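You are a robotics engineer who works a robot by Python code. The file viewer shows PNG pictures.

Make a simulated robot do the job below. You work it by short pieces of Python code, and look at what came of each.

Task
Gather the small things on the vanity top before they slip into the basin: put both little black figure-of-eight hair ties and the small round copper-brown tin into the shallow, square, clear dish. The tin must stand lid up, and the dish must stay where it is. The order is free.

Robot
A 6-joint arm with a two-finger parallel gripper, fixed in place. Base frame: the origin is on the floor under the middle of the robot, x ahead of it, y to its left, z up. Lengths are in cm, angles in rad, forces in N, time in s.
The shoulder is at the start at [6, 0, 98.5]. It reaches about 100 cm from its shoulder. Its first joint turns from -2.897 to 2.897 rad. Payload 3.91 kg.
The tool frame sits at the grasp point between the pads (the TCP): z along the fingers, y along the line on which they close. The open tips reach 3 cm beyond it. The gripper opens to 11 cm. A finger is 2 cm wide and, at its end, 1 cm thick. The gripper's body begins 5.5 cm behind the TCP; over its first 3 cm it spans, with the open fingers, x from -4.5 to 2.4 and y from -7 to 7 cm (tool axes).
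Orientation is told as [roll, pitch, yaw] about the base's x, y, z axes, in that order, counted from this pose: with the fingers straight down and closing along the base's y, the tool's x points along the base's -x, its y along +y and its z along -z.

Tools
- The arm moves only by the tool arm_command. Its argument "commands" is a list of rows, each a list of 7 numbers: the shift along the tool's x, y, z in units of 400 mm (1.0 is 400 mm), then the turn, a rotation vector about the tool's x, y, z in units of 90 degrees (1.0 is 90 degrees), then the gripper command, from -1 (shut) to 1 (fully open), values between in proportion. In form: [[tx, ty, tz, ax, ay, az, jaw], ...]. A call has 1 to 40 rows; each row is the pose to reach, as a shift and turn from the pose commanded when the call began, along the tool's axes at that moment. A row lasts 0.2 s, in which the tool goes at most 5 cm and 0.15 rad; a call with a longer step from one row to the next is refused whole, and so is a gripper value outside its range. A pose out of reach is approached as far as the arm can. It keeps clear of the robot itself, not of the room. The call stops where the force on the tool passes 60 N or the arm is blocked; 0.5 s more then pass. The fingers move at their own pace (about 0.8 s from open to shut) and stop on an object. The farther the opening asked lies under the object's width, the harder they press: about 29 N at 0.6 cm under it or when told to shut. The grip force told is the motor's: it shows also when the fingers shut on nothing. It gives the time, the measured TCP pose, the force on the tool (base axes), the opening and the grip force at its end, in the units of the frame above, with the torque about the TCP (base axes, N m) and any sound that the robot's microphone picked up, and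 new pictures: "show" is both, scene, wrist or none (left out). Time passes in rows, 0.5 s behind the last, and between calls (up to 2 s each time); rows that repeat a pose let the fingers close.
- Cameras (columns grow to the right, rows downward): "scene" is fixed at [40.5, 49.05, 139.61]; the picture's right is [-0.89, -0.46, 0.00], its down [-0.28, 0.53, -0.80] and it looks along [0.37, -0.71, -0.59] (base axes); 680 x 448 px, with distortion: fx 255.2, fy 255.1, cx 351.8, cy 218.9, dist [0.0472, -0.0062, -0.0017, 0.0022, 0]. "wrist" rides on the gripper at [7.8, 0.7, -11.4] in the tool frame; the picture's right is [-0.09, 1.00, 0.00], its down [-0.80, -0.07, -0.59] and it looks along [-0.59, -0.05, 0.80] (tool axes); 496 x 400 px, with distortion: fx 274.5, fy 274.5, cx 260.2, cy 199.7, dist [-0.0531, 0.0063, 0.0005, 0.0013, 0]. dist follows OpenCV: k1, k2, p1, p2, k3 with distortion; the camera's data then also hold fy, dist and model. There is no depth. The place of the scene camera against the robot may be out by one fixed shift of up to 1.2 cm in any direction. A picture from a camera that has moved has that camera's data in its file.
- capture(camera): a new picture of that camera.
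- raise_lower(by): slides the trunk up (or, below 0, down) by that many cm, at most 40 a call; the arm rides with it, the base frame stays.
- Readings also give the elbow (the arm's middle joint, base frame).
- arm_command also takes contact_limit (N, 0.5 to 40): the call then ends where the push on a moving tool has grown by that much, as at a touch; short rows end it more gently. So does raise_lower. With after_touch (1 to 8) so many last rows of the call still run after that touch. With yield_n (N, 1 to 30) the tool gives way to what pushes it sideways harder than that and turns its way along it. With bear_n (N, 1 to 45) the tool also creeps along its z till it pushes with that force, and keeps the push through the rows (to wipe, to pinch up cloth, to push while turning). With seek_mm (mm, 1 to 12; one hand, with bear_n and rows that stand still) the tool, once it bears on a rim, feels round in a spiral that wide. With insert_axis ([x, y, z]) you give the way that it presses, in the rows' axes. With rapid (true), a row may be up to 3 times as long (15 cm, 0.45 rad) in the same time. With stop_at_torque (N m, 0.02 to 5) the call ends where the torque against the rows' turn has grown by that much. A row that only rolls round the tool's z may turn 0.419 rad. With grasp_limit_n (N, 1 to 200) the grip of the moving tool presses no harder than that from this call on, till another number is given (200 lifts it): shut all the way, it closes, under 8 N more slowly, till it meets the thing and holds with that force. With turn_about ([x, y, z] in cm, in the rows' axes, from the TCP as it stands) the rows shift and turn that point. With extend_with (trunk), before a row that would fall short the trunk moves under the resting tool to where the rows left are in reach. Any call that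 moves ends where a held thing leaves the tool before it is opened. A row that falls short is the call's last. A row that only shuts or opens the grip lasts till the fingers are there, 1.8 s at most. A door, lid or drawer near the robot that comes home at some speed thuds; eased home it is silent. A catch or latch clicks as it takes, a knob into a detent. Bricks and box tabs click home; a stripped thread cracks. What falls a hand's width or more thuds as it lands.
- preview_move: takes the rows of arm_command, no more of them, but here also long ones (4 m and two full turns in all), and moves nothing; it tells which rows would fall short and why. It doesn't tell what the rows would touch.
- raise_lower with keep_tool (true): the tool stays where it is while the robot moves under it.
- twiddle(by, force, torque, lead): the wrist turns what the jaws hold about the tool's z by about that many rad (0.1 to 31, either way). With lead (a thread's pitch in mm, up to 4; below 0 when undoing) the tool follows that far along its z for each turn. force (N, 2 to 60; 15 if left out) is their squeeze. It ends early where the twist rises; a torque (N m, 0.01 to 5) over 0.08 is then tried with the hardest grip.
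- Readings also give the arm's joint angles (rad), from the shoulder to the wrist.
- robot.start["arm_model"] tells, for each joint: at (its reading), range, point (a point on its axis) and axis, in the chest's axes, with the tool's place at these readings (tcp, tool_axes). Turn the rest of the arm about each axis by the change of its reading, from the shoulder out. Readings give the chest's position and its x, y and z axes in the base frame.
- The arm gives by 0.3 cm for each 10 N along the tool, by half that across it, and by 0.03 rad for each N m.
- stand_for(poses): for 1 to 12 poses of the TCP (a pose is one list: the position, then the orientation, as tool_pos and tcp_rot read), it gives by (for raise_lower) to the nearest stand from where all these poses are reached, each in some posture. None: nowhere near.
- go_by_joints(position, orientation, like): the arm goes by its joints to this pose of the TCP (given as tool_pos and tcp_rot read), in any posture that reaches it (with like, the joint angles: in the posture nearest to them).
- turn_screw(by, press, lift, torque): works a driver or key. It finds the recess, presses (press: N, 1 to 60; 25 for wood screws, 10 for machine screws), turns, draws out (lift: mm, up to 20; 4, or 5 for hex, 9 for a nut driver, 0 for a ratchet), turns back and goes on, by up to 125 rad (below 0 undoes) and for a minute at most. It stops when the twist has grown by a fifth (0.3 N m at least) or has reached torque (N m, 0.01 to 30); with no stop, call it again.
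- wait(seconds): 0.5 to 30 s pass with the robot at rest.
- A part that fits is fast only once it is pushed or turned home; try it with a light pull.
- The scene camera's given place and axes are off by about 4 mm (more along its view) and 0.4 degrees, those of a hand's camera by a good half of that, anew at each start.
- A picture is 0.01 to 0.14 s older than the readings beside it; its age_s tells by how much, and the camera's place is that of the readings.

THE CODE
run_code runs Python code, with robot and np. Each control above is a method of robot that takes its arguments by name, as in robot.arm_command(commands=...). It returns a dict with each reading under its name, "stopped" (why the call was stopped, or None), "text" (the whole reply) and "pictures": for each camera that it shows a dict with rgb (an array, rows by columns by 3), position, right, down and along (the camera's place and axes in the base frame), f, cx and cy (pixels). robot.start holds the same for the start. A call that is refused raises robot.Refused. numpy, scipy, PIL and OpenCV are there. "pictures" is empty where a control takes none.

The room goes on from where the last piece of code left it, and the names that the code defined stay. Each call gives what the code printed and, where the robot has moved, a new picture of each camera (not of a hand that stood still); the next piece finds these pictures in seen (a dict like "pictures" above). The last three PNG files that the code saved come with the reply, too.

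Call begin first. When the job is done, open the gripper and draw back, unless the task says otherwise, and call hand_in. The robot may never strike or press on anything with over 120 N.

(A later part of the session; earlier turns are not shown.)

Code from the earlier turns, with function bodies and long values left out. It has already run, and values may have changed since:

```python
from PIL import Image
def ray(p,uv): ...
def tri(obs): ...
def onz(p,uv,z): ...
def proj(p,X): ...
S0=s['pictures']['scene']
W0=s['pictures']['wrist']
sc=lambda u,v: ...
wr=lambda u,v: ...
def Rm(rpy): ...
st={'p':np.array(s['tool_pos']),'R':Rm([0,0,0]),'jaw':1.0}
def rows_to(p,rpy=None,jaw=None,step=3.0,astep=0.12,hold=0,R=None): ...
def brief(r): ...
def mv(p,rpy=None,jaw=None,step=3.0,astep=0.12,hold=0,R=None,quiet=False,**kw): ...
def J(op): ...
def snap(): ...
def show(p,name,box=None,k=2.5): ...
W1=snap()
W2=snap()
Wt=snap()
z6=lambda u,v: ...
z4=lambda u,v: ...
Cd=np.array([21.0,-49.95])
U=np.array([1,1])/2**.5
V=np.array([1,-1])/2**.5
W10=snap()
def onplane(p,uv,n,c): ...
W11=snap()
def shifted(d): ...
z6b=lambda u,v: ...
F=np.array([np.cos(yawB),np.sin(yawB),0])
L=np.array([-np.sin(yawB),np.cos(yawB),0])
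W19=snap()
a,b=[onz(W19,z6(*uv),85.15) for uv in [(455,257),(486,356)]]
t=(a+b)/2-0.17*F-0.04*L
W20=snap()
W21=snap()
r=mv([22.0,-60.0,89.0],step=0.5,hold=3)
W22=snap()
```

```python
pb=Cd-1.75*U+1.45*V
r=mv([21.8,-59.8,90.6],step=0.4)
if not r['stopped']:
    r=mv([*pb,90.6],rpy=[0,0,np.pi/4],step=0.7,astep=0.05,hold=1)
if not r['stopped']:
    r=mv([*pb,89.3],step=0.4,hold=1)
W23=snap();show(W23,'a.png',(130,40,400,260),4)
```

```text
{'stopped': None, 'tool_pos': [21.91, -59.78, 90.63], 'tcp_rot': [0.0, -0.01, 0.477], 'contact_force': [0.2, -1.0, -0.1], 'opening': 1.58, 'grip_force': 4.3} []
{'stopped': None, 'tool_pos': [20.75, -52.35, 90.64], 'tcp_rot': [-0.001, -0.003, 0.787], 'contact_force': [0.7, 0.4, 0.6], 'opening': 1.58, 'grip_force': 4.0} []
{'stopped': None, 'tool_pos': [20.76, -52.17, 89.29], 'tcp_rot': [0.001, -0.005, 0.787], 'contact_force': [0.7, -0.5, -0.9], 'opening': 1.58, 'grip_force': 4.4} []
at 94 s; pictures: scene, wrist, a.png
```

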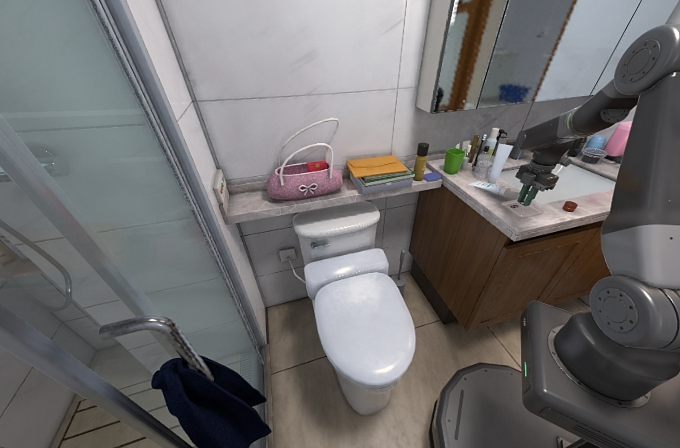

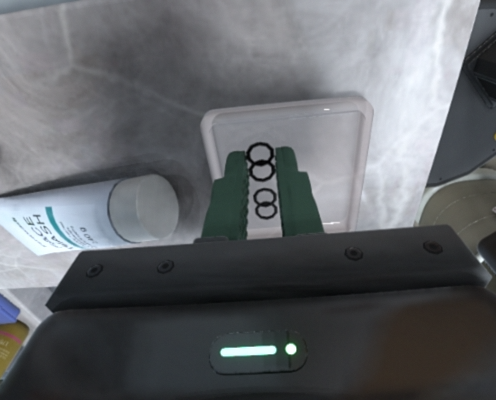

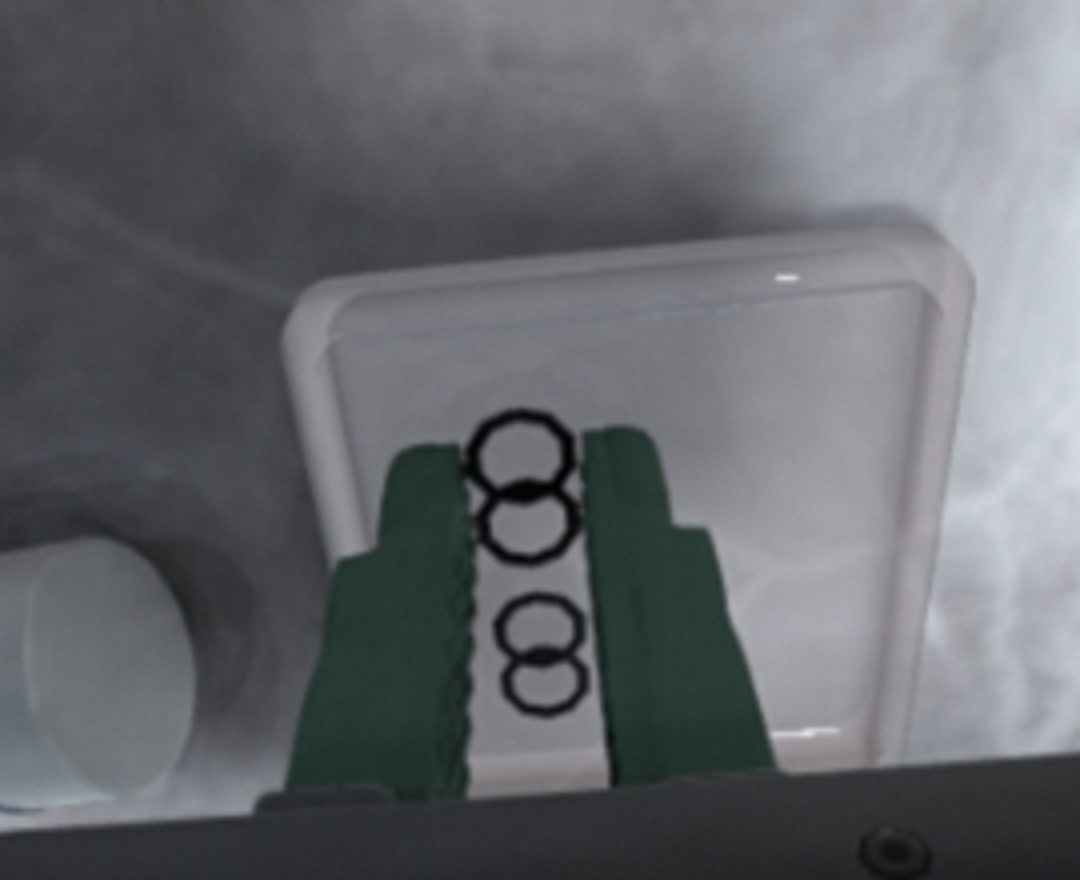

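```python
print('tie A in dish',tri([(W23,z4(541,656)),(W10,z4(519,466)),(W11,wr(840,134))]))
r=mv([*pb,87.9],step=0.08,contact_limit=2.5)
if r['stopped'] and r['tool_pos'][2]<88.8:
    r=mv(st['p']+[0,0,0.06],hold=1)
    r=mv(st['p'],jaw=J(2.3),hold=6)
    r=mv(st['p']+[0,0,1.2],step=0.25)
    r=mv(st['p']+[0,0,4],step=1,hold=1)
W24=snap();show(W24,'a.png',(130,40,400,260),4)
```

```text
tie A in dish (array([ 22.96, -49.98,  86.54]), [0.09, 0.16, 0.09])
{'stopped': "stopped in row 14: the force on the tool changed by as much as was asked; the commanded pose now lies on the row's line, as far along as the tool got", 'tool_pos': [20.73, -52.2, 88.58], 'tcp_rot': [0.001, -0.003, 0.787], 'contact_force': [0.3, -0.1, -0.5], 'opening': 1.58, 'grip_force': 4.1} []
{'stopped': None, 'tool_pos': [20.78, -52.16, 88.62], 'tcp_rot': [0.001, -0.003, 0.787], 'contact_force': [0.4, -0.1, 0.5], 'opening': 1.58, 'grip_force': 3.8} []
{'stopped': None, 'tool_pos': [20.74, -52.25, 88.57], 'tcp_rot': [0.001, -0.005, 0.787], 'contact_force': [-0.1, -0.6, 1.0], 'opening': 2.26, 'grip_force': 0.1} []
{'stopped': None, 'tool_pos': [20.83, -51.97, 89.7], 'tcp_rot': [0.001, -0.005, 0.787], 'contact_force': [0.6, -1.2, 0.3], 'opening': 2.26, 'grip_force': 0.0} []
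{'stopped': None, 'tool_pos': [20.72, -52.1, 93.63], 'tcp_rot': [0.001, -0.005, 0.787], 'contact_force': [-1.2, -0.4, 0.5], 'opening': 2.26, 'grip_force': 0.1} []
at 102 s; pictures: scene, wrist, a.png
```

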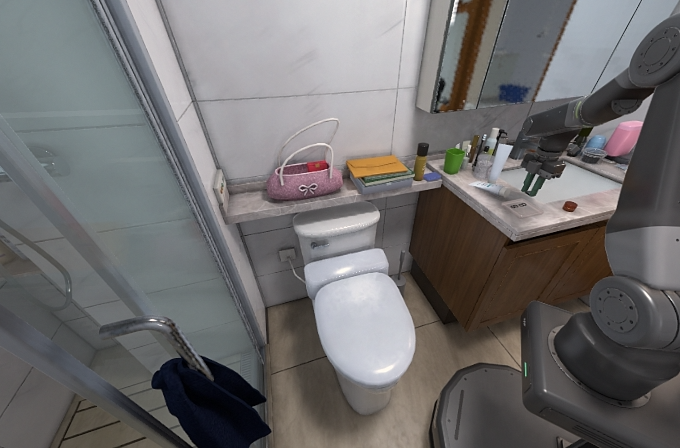

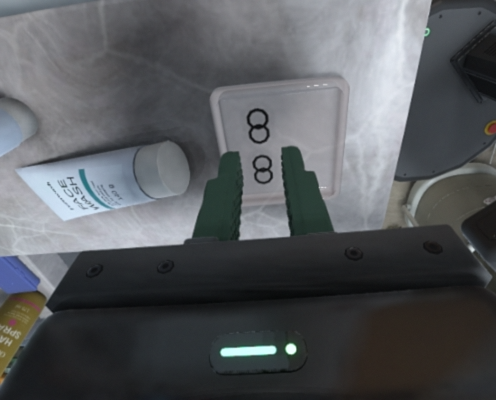

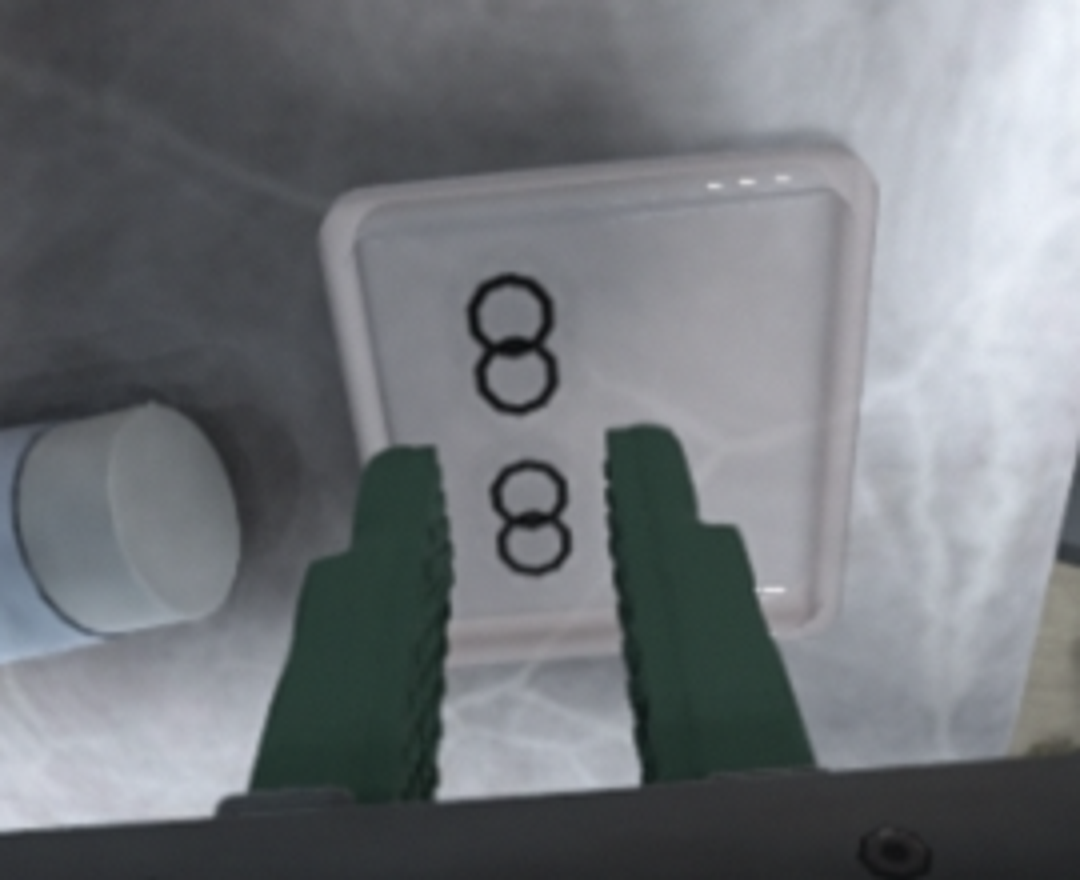

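```python
r=mv([12,-53,96],rpy=[0,0,0],jaw=J(6.5),grasp_limit_n=12)
r=mv([3.0,-53.8,93],rpy=[0,-0.6,-np.pi/4],hold=2)
W25=snap();show(W25,'a.png',(180,80,360,240),6)
show(Wt,'b.png',(90,80,210,190),8)
```

```text
{'stopped': None, 'tool_pos': [12.1, -53.06, 96.04], 'tcp_rot': [-0.001, -0.006, -0.003], 'contact_force': [-0.5, -0.2, -0.8], 'opening': 6.5, 'grip_force': 0.1} []
{'stopped': None, 'tool_pos': [2.91, -53.83, 92.88], 'tcp_rot': [0.0, -0.598, -0.785], 'contact_force': [-0.4, 0.3, -0.2], 'opening': 6.5, 'grip_force': 0.1} []
at 107 s; pictures: scene, wrist, a.png, b.png
```

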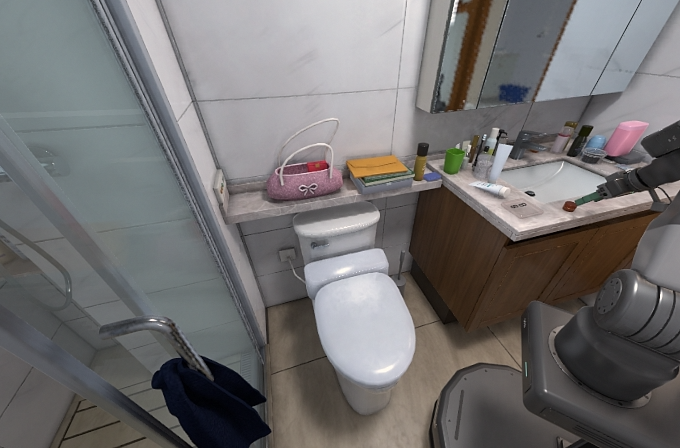

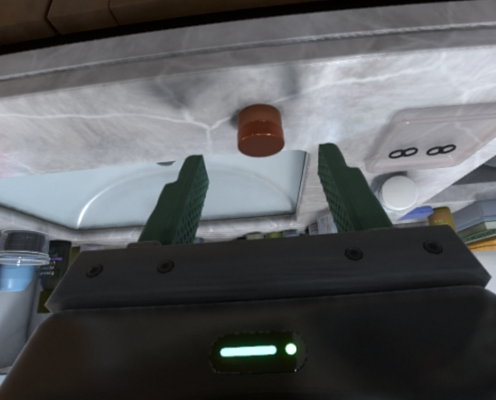

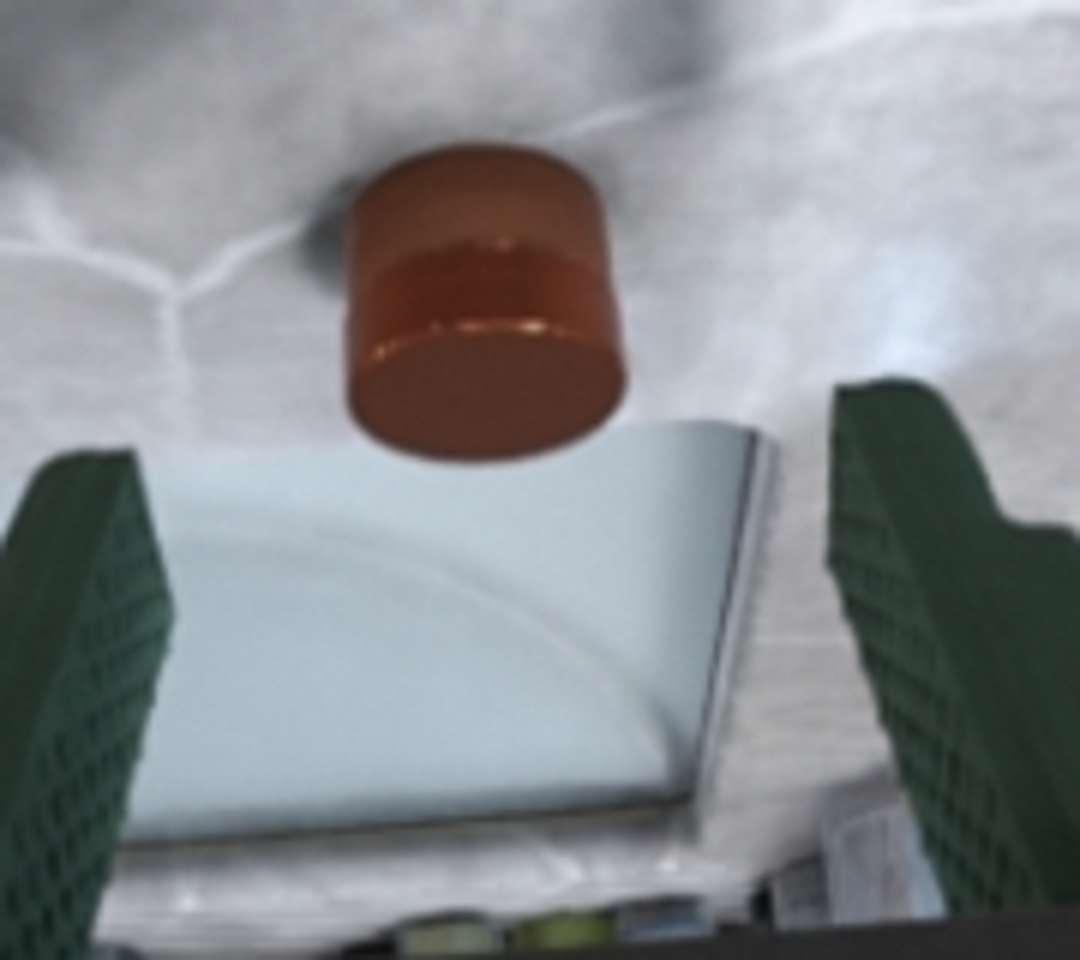

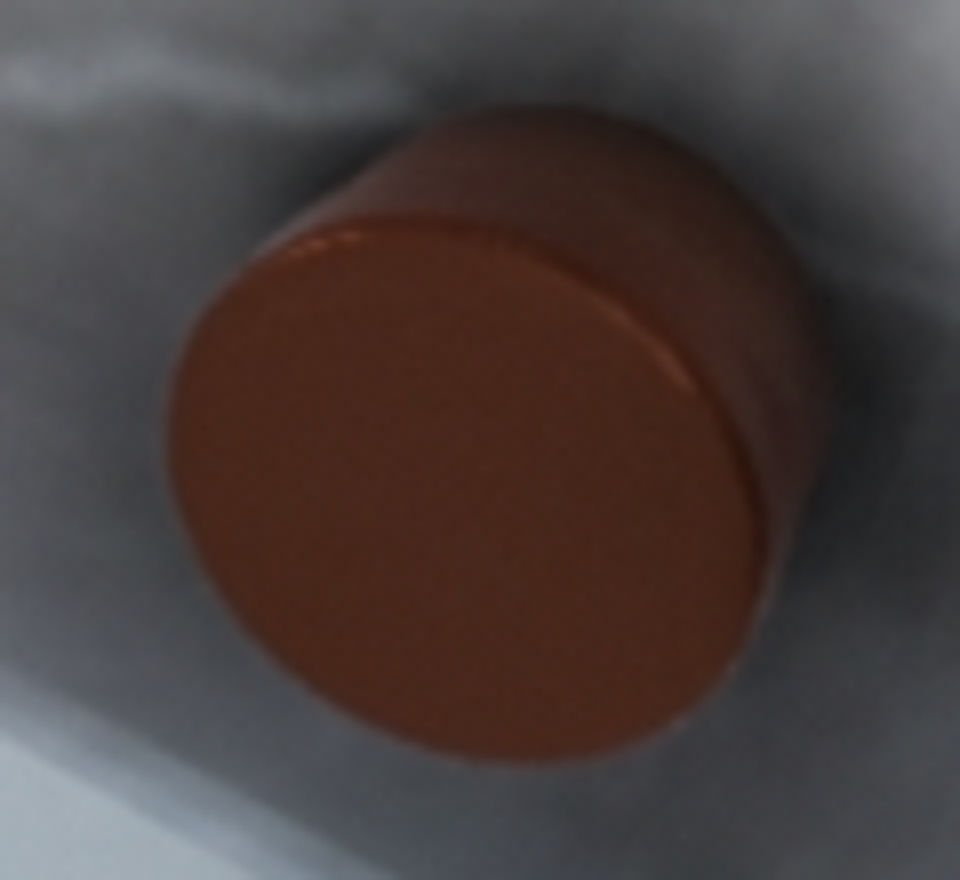

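```python
T,e=tri([(W25,z6b(487,393)),(W2,wr(595.5,227)),(Wt,(90+467/8-.5,80+492/8-.5)),(W1,wr(535,291))]);print(T,e)
r=mv([T[0],T[1],95],rpy=[0,0,-np.pi/4],jaw=J(5.5),step=1.5,astep=0.1)
r=mv([T[0],T[1],91.5],step=1,hold=2)
W26=snap();show(W26,'a.png',(180,80,360,240),6)
```

```text
[  6.5  -57.33  87.35] [0.02, 0.05, 0.09, 0.06]
{'stopped': None, 'tool_pos': [6.68, -57.19, 95.0], 'tcp_rot': [-0.002, -0.002, -0.787], 'contact_force': [0.8, -0.9, -0.3], 'opening': 5.5, 'grip_force': 0.0} []
{'stopped': None, 'tool_pos': [6.51, -57.14, 91.41], 'tcp_rot': [-0.002, -0.002, -0.787], 'contact_force': [-0.3, -0.2, -0.5], 'opening': 5.5, 'grip_force': 0.1} []
at 111 s; pictures: scene, wrist, a.png
```

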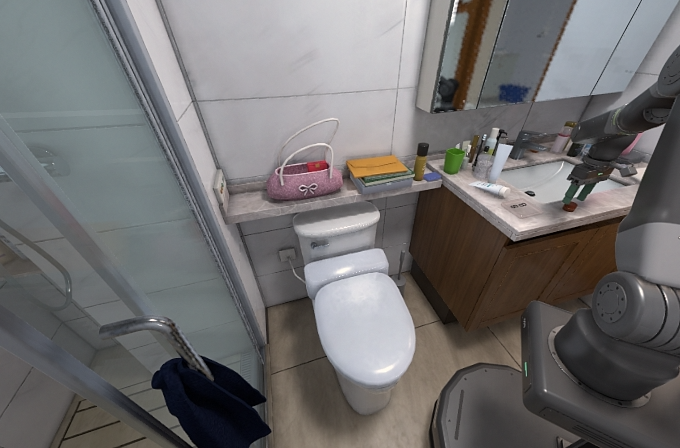

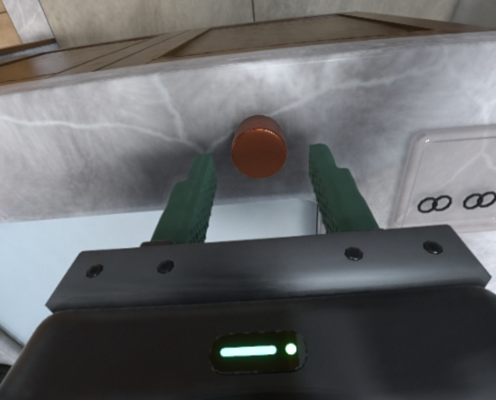

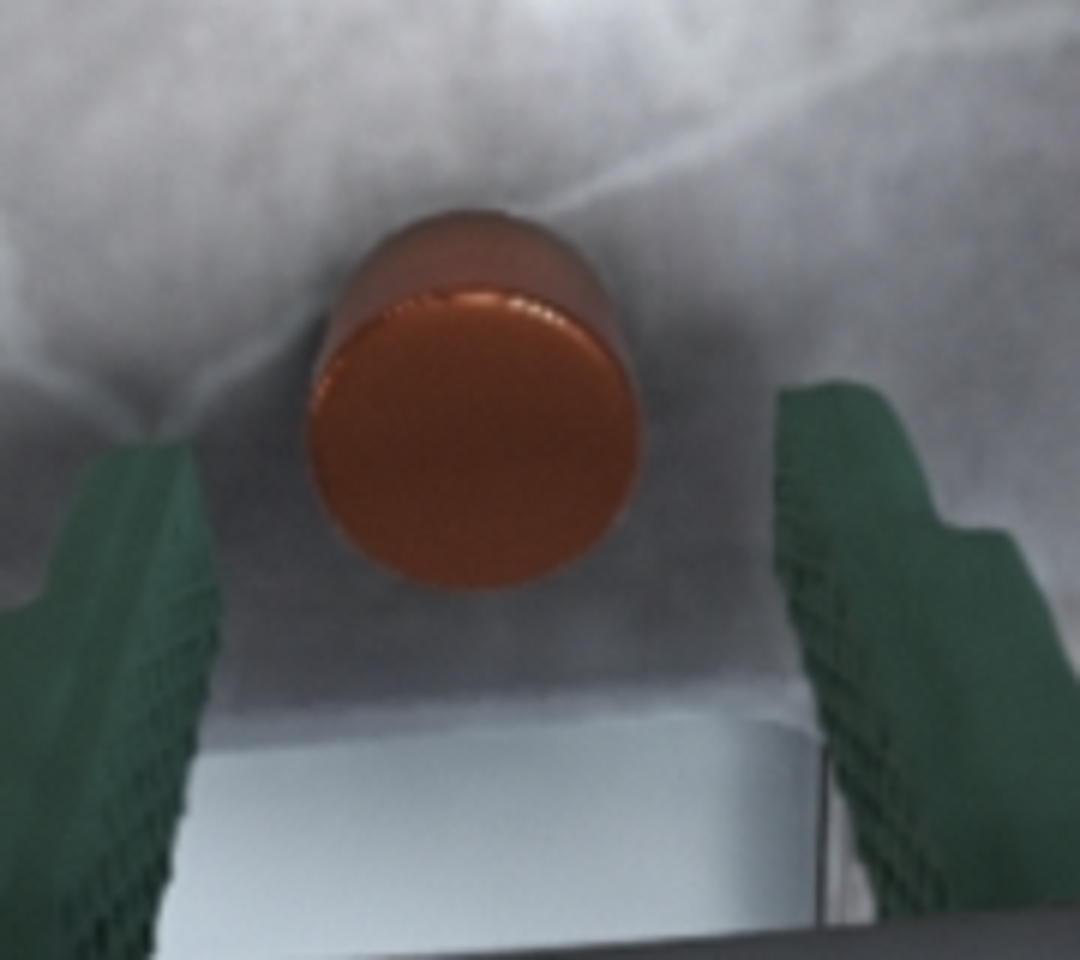

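```python
print(onz(W26,z6b(475,438),87.35))
r=mv([T[0]-0.03,T[1]-0.08,88.6],step=0.4,hold=1,contact_limit=4)
if not r['stopped']:
    r=mv(st['p'],jaw=-1,hold=8,grasp_limit_n=10)
    zg=r['tool_pos'][2]
    r=mv(st['p']+[0,0,1.2],step=0.3,hold=2)
W27=snap();show(W27,'a.png',(180,80,360,240),6)
```

```text
[  6.53087834 -57.32682865  87.35      ]
{'stopped': None, 'tool_pos': [6.63, -57.28, 88.42], 'tcp_rot': [-0.002, 0.0, -0.787], 'contact_force': [-1.0, 0.3, -0.1], 'opening': 5.5, 'grip_force': 0.1} []
{'stopped': None, 'tool_pos': [6.61, -57.26, 88.46], 'tcp_rot': [-0.002, -0.002, -0.787], 'contact_force': [0.2, -0.5, -0.1], 'opening': 3.46, 'grip_force': 8.0} []
{'stopped': None, 'tool_pos': [6.69, -57.35, 89.75], 'tcp_rot': [-0.002, -0.002, -0.787], 'contact_force': [-0.4, -0.1, -0.6], 'opening': 3.46, 'grip_force': 7.7} []
at 118 s; pictures: scene, wrist, a.png
```

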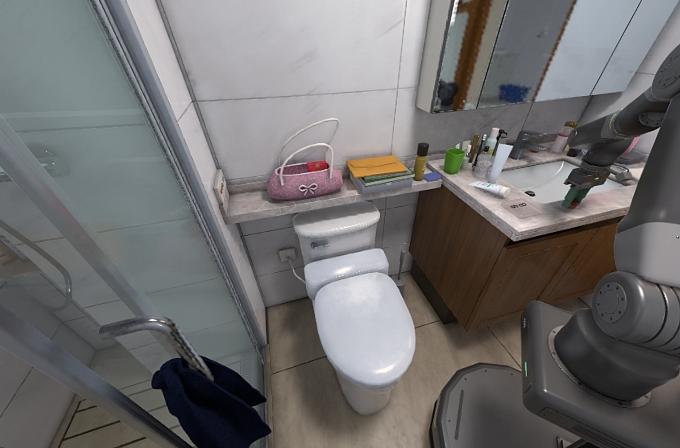

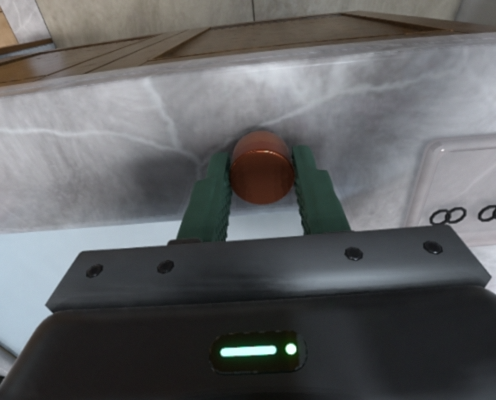

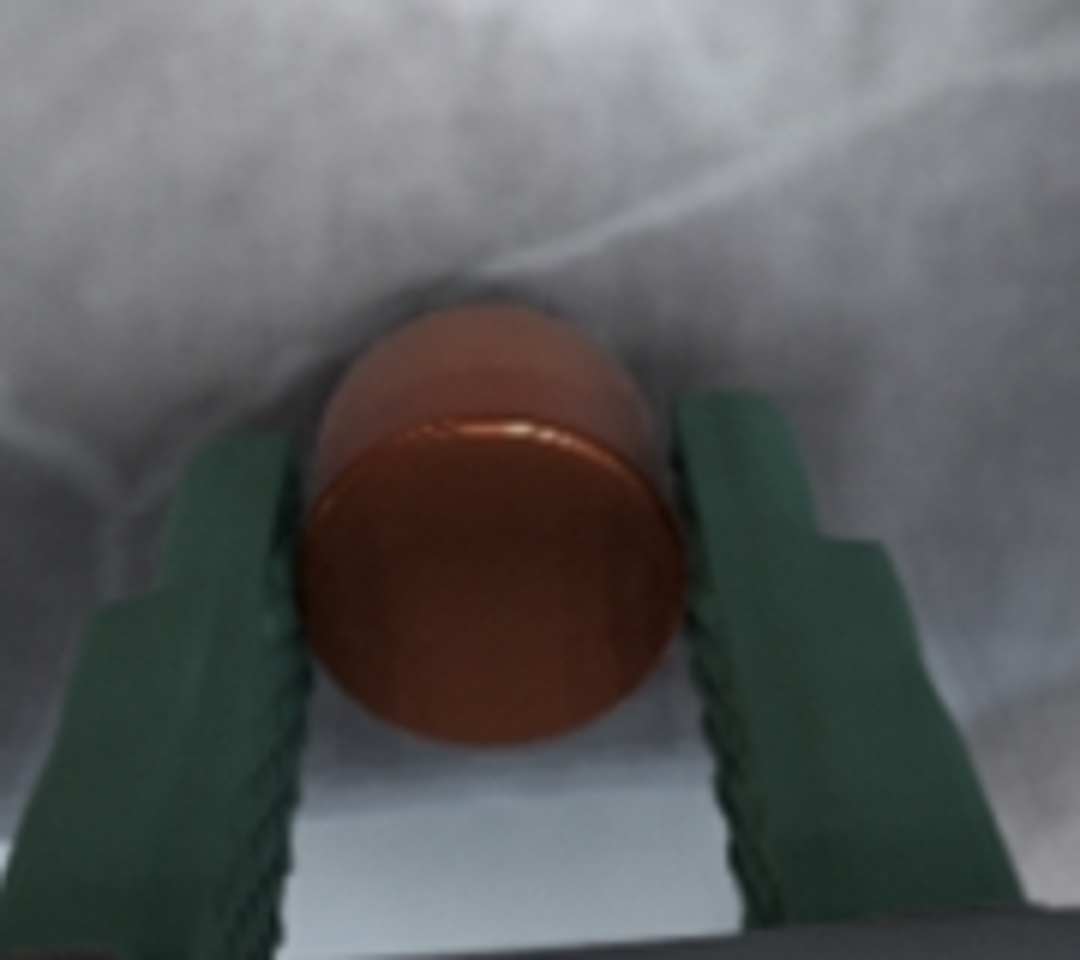

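```python
pt=Cd-1.5*V
r=mv([7,-57,92],step=0.6)
r=mv([*pt,92],step=1.0,hold=1)
r=mv([*pt,90.2],step=0.4,hold=1)
W28=snap();show(W28,'a.png',(130,40,400,260),4)
```

```text
{'stopped': None, 'tool_pos': [7.13, -56.96, 91.94], 'tcp_rot': [-0.002, -0.002, -0.787], 'contact_force': [-1.7, -0.6, 0.1], 'opening': 3.46, 'grip_force': 8.6} []
{'stopped': None, 'tool_pos': [19.93, -48.85, 91.83], 'tcp_rot': [-0.002, -0.002, -0.787], 'contact_force': [0.6, 1.1, -0.9], 'opening': 3.46, 'grip_force': 7.6} []
{'stopped': None, 'tool_pos': [20.0, -48.88, 90.04], 'tcp_rot': [-0.002, 0.0, -0.787], 'contact_force': [-0.5, 0.4, -0.5], 'opening': 3.46, 'grip_force': 8.0} []
at 125 s; pictures: scene, wrist, a.png
```

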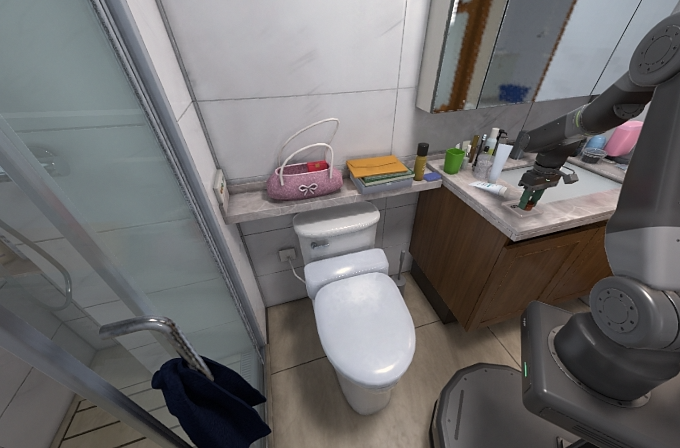

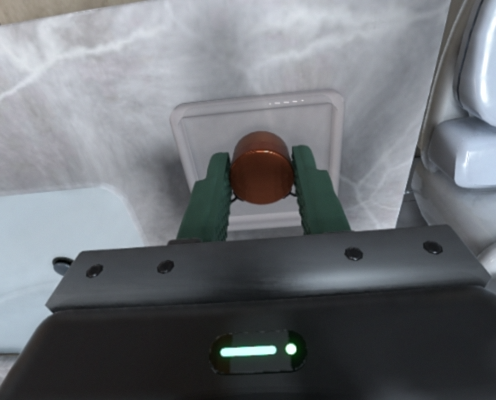

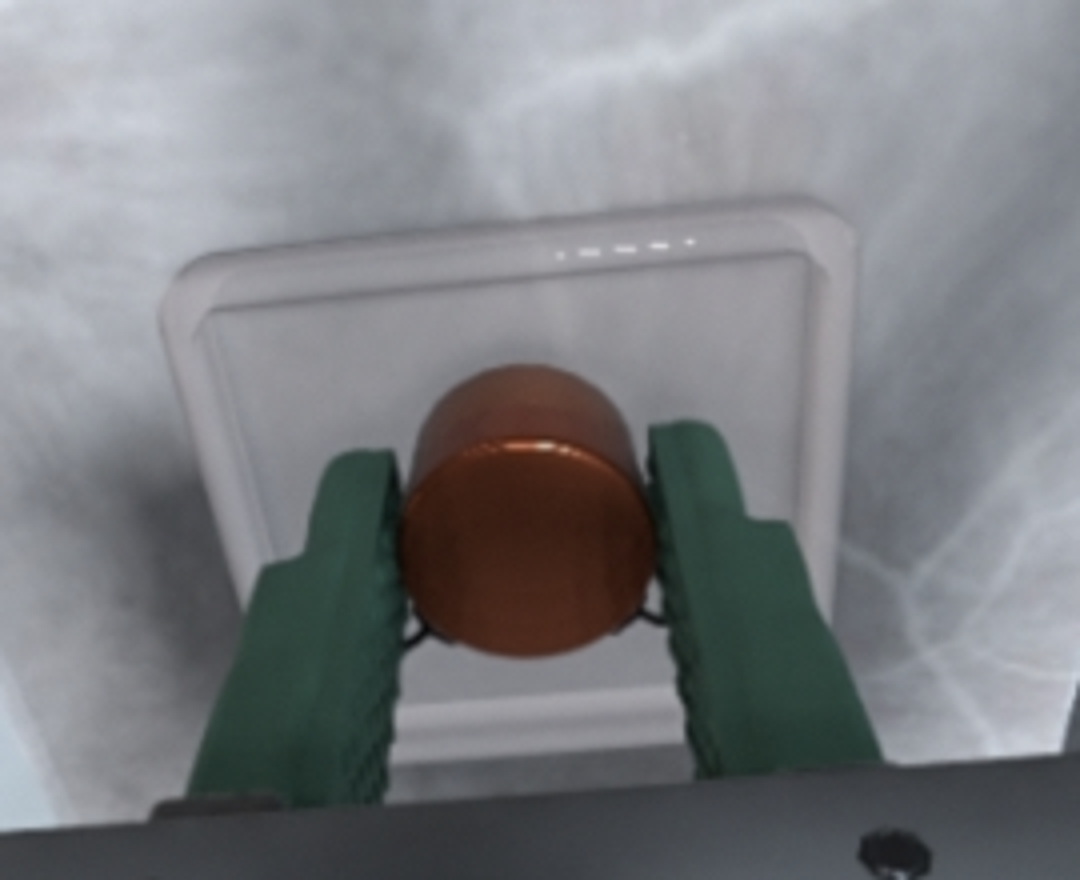

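```python
pt=Cd-1.65*V
r=mv([*pt,89.8],step=0.2,hold=1)
r=mv([*pt,88.6],step=0.08,contact_limit=2.5)
if r['stopped'] and r['tool_pos'][2]<89.35:
    r=mv(st['p'],jaw=J(4.6),hold=6)
    r=mv(st['p']+[0,0,3],step=0.4)
    r=mv(st['p']+[0,0,4],step=1,hold=1)
W29=snap();show(W29,'a.png',(130,40,400,260),4)
```

```text
{'stopped': None, 'tool_pos': [19.95, -48.82, 89.67], 'tcp_rot': [-0.002, 0.0, -0.787], 'contact_force': [-0.1, -0.2, -0.7], 'opening': 3.46, 'grip_force': 7.9} []
{'stopped': "stopped in row 12: the force on the tool changed by as much as was asked; the commanded pose now lies on the row's line, as far along as the tool got", 'tool_pos': [19.6, -48.75, 89.01], 'tcp_rot': [-0.002, 0.0, -0.787], 'contact_force': [0.0, 0.0, 0.1], 'opening': 3.46, 'grip_force': 7.4} []
{'stopped': None, 'tool_pos': [19.72, -48.6, 89.1], 'tcp_rot': [-0.002, 0.0, -0.787], 'contact_force': [1.5, -0.2, 0.4], 'opening': 4.55, 'grip_force': 0.0} []
{'stopped': None, 'tool_pos': [19.76, -48.79, 92.06], 'tcp_rot': [0.0, 0.0, -0.787], 'contact_force': [1.2, 0.7, 0.1], 'opening': 4.55, 'grip_force': 0.1} []
{'stopped': None, 'tool_pos': [19.84, -48.76, 96.06], 'tcp_rot': [-0.002, 0.0, -0.787], 'contact_force': [-0.1, 0.1, 0.3], 'opening': 4.55, 'grip_force': 0.1} []
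at 134 s; pictures: scene, wrist, a.png
```

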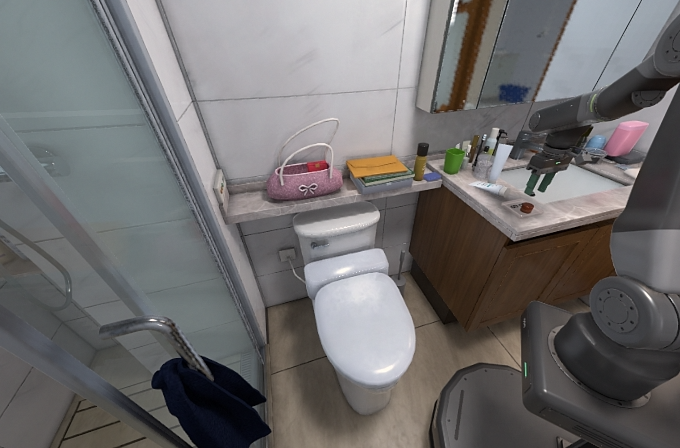

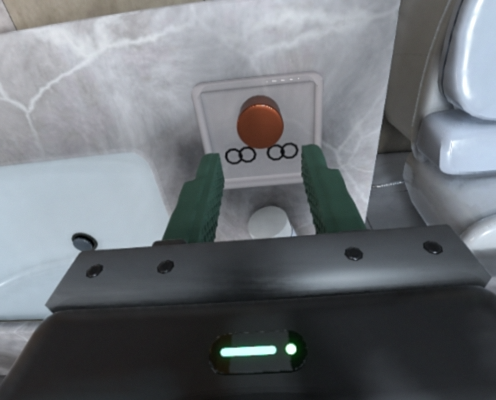

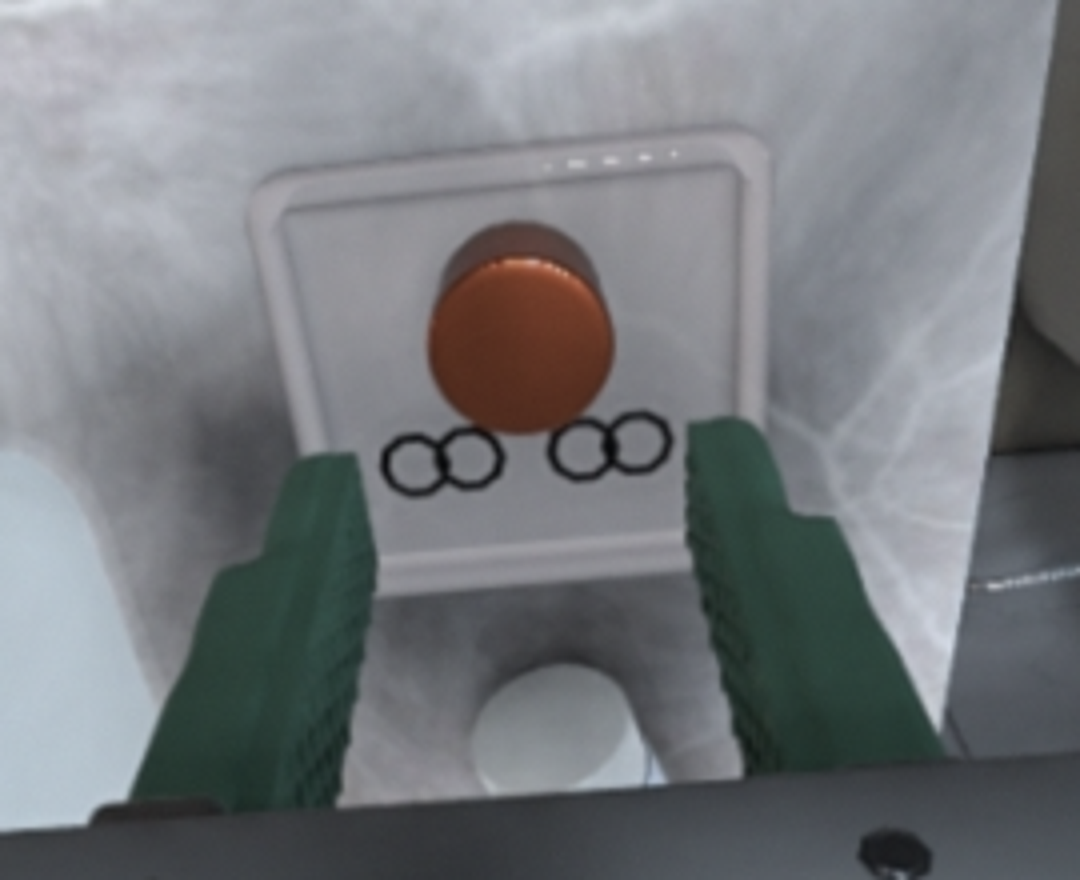

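```python
r=mv([18,-49,106],jaw=1,step=2)
r=mv([16.89,-48.97,115.98],rpy=[0,0,0],hold=3)
r=robot.wait(seconds=2);brief(r)
WE=snap();SE=robot.capture(camera='scene')['pictures']['scene']
box=(120,0,370,230)
A=Image.fromarray(np.hstack([np.array(Image.fromarray(p['rgb']).crop(box).resize((750,690),Image.BICUBIC)) for p in (W0,WE)]));A.save('a.png')
box=(420,90,680,260)
B=Image.fromarray(np.vstack([np.array(Image.fromarray(p['rgb']).crop(box).resize((1040,680),Image.BICUBIC)) for p in (S0,SE)]));B.save('b.png')
```

```text
{'stopped': None, 'tool_pos': [18.21, -48.93, 106.03], 'tcp_rot': [0.0, 0.002, -0.785], 'contact_force': [0.2, 0.4, 0.5], 'opening': 10.99, 'grip_force': 0.1} []
{'stopped': None, 'tool_pos': [17.17, -49.01, 116.04], 'tcp_rot': [-0.002, 0.003, 0.004], 'contact_force': [0.3, -1.1, -0.4], 'opening': 10.99, 'grip_force': 0.1} []
{'stopped': None, 'tool_pos': [17.17, -49.01, 116.03], 'tcp_rot': [-0.002, 0.003, 0.004], 'contact_force': [0.0, 0.4, 0.7], 'opening': 10.99, 'grip_force': 0.1} []
at 139 s; pictures: scene, wrist, a.png, b.png
```

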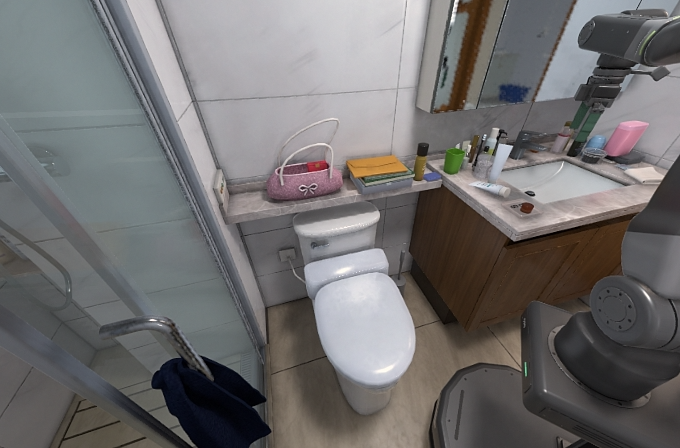

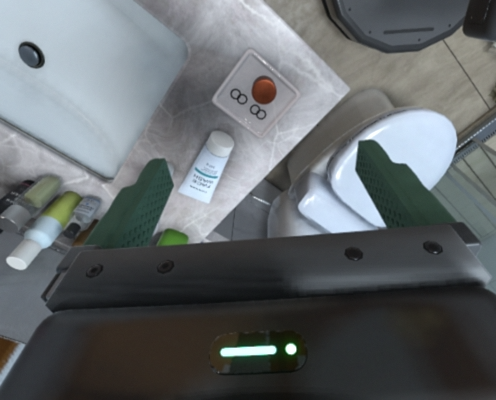

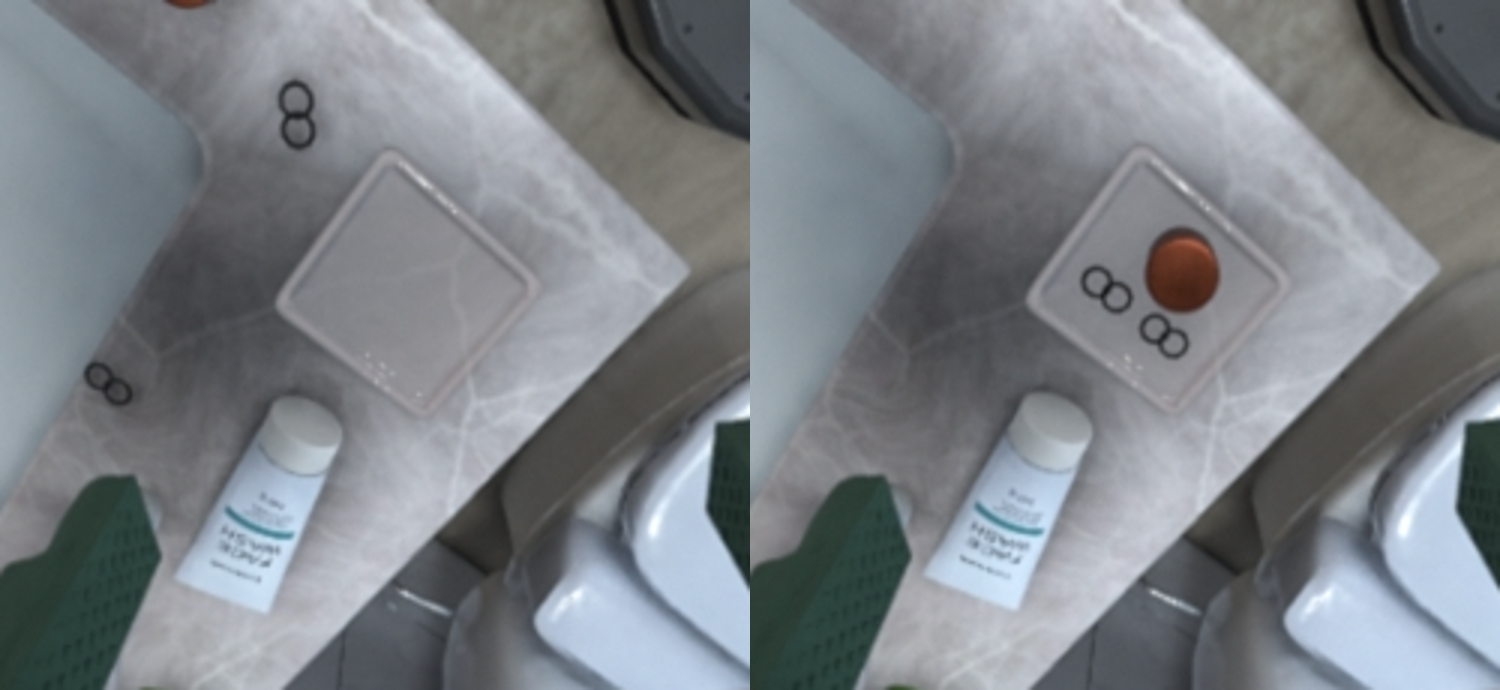

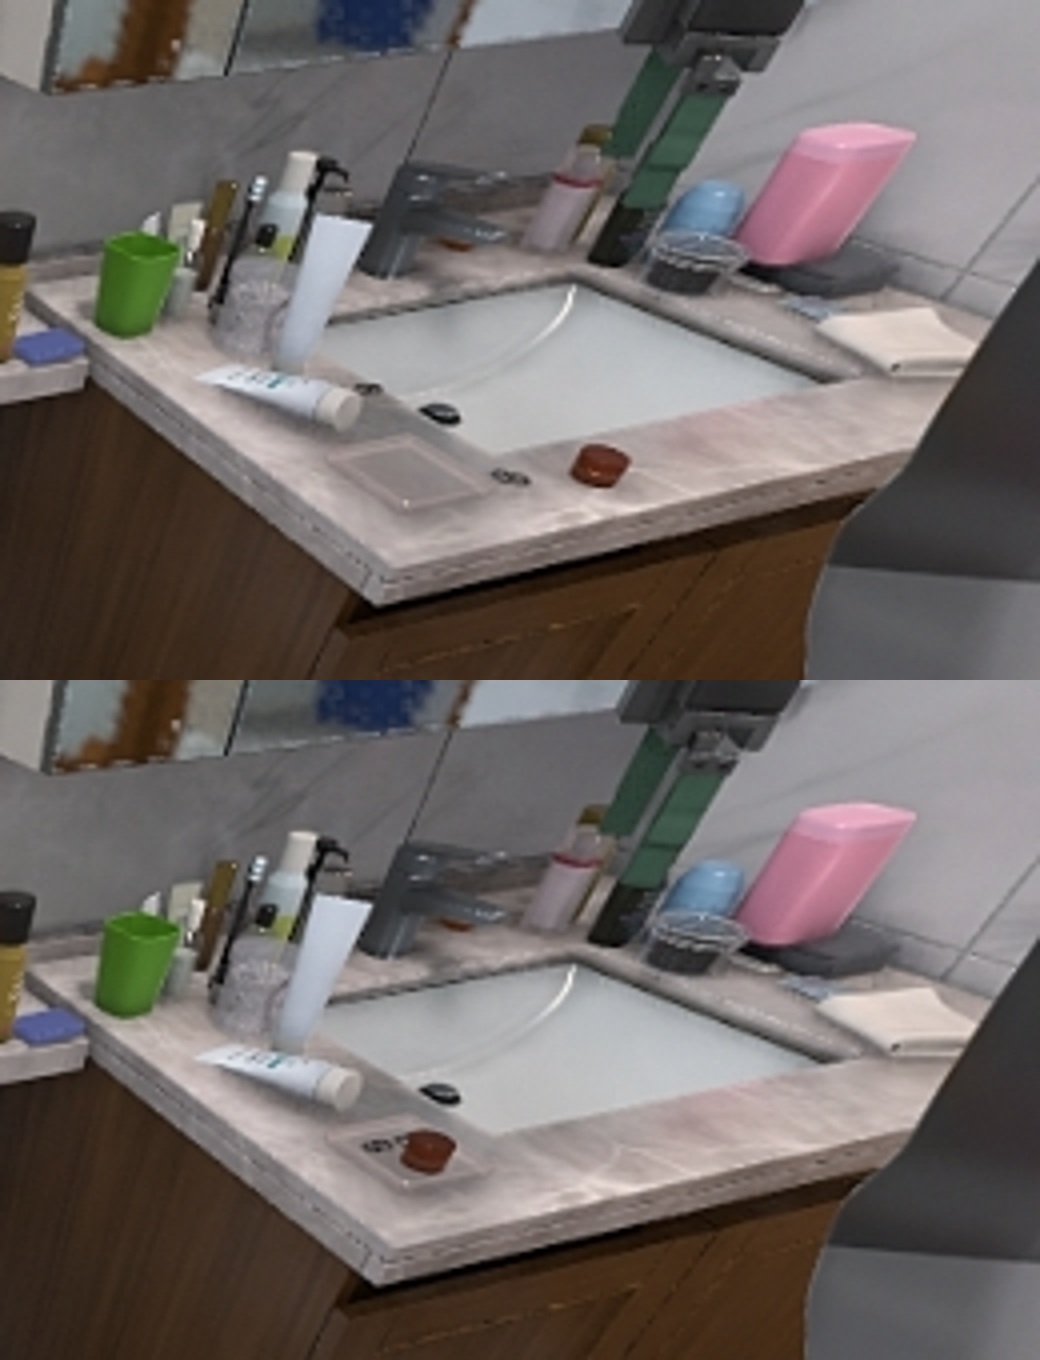

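Request:
hand_in()

```text
Handed in.
```

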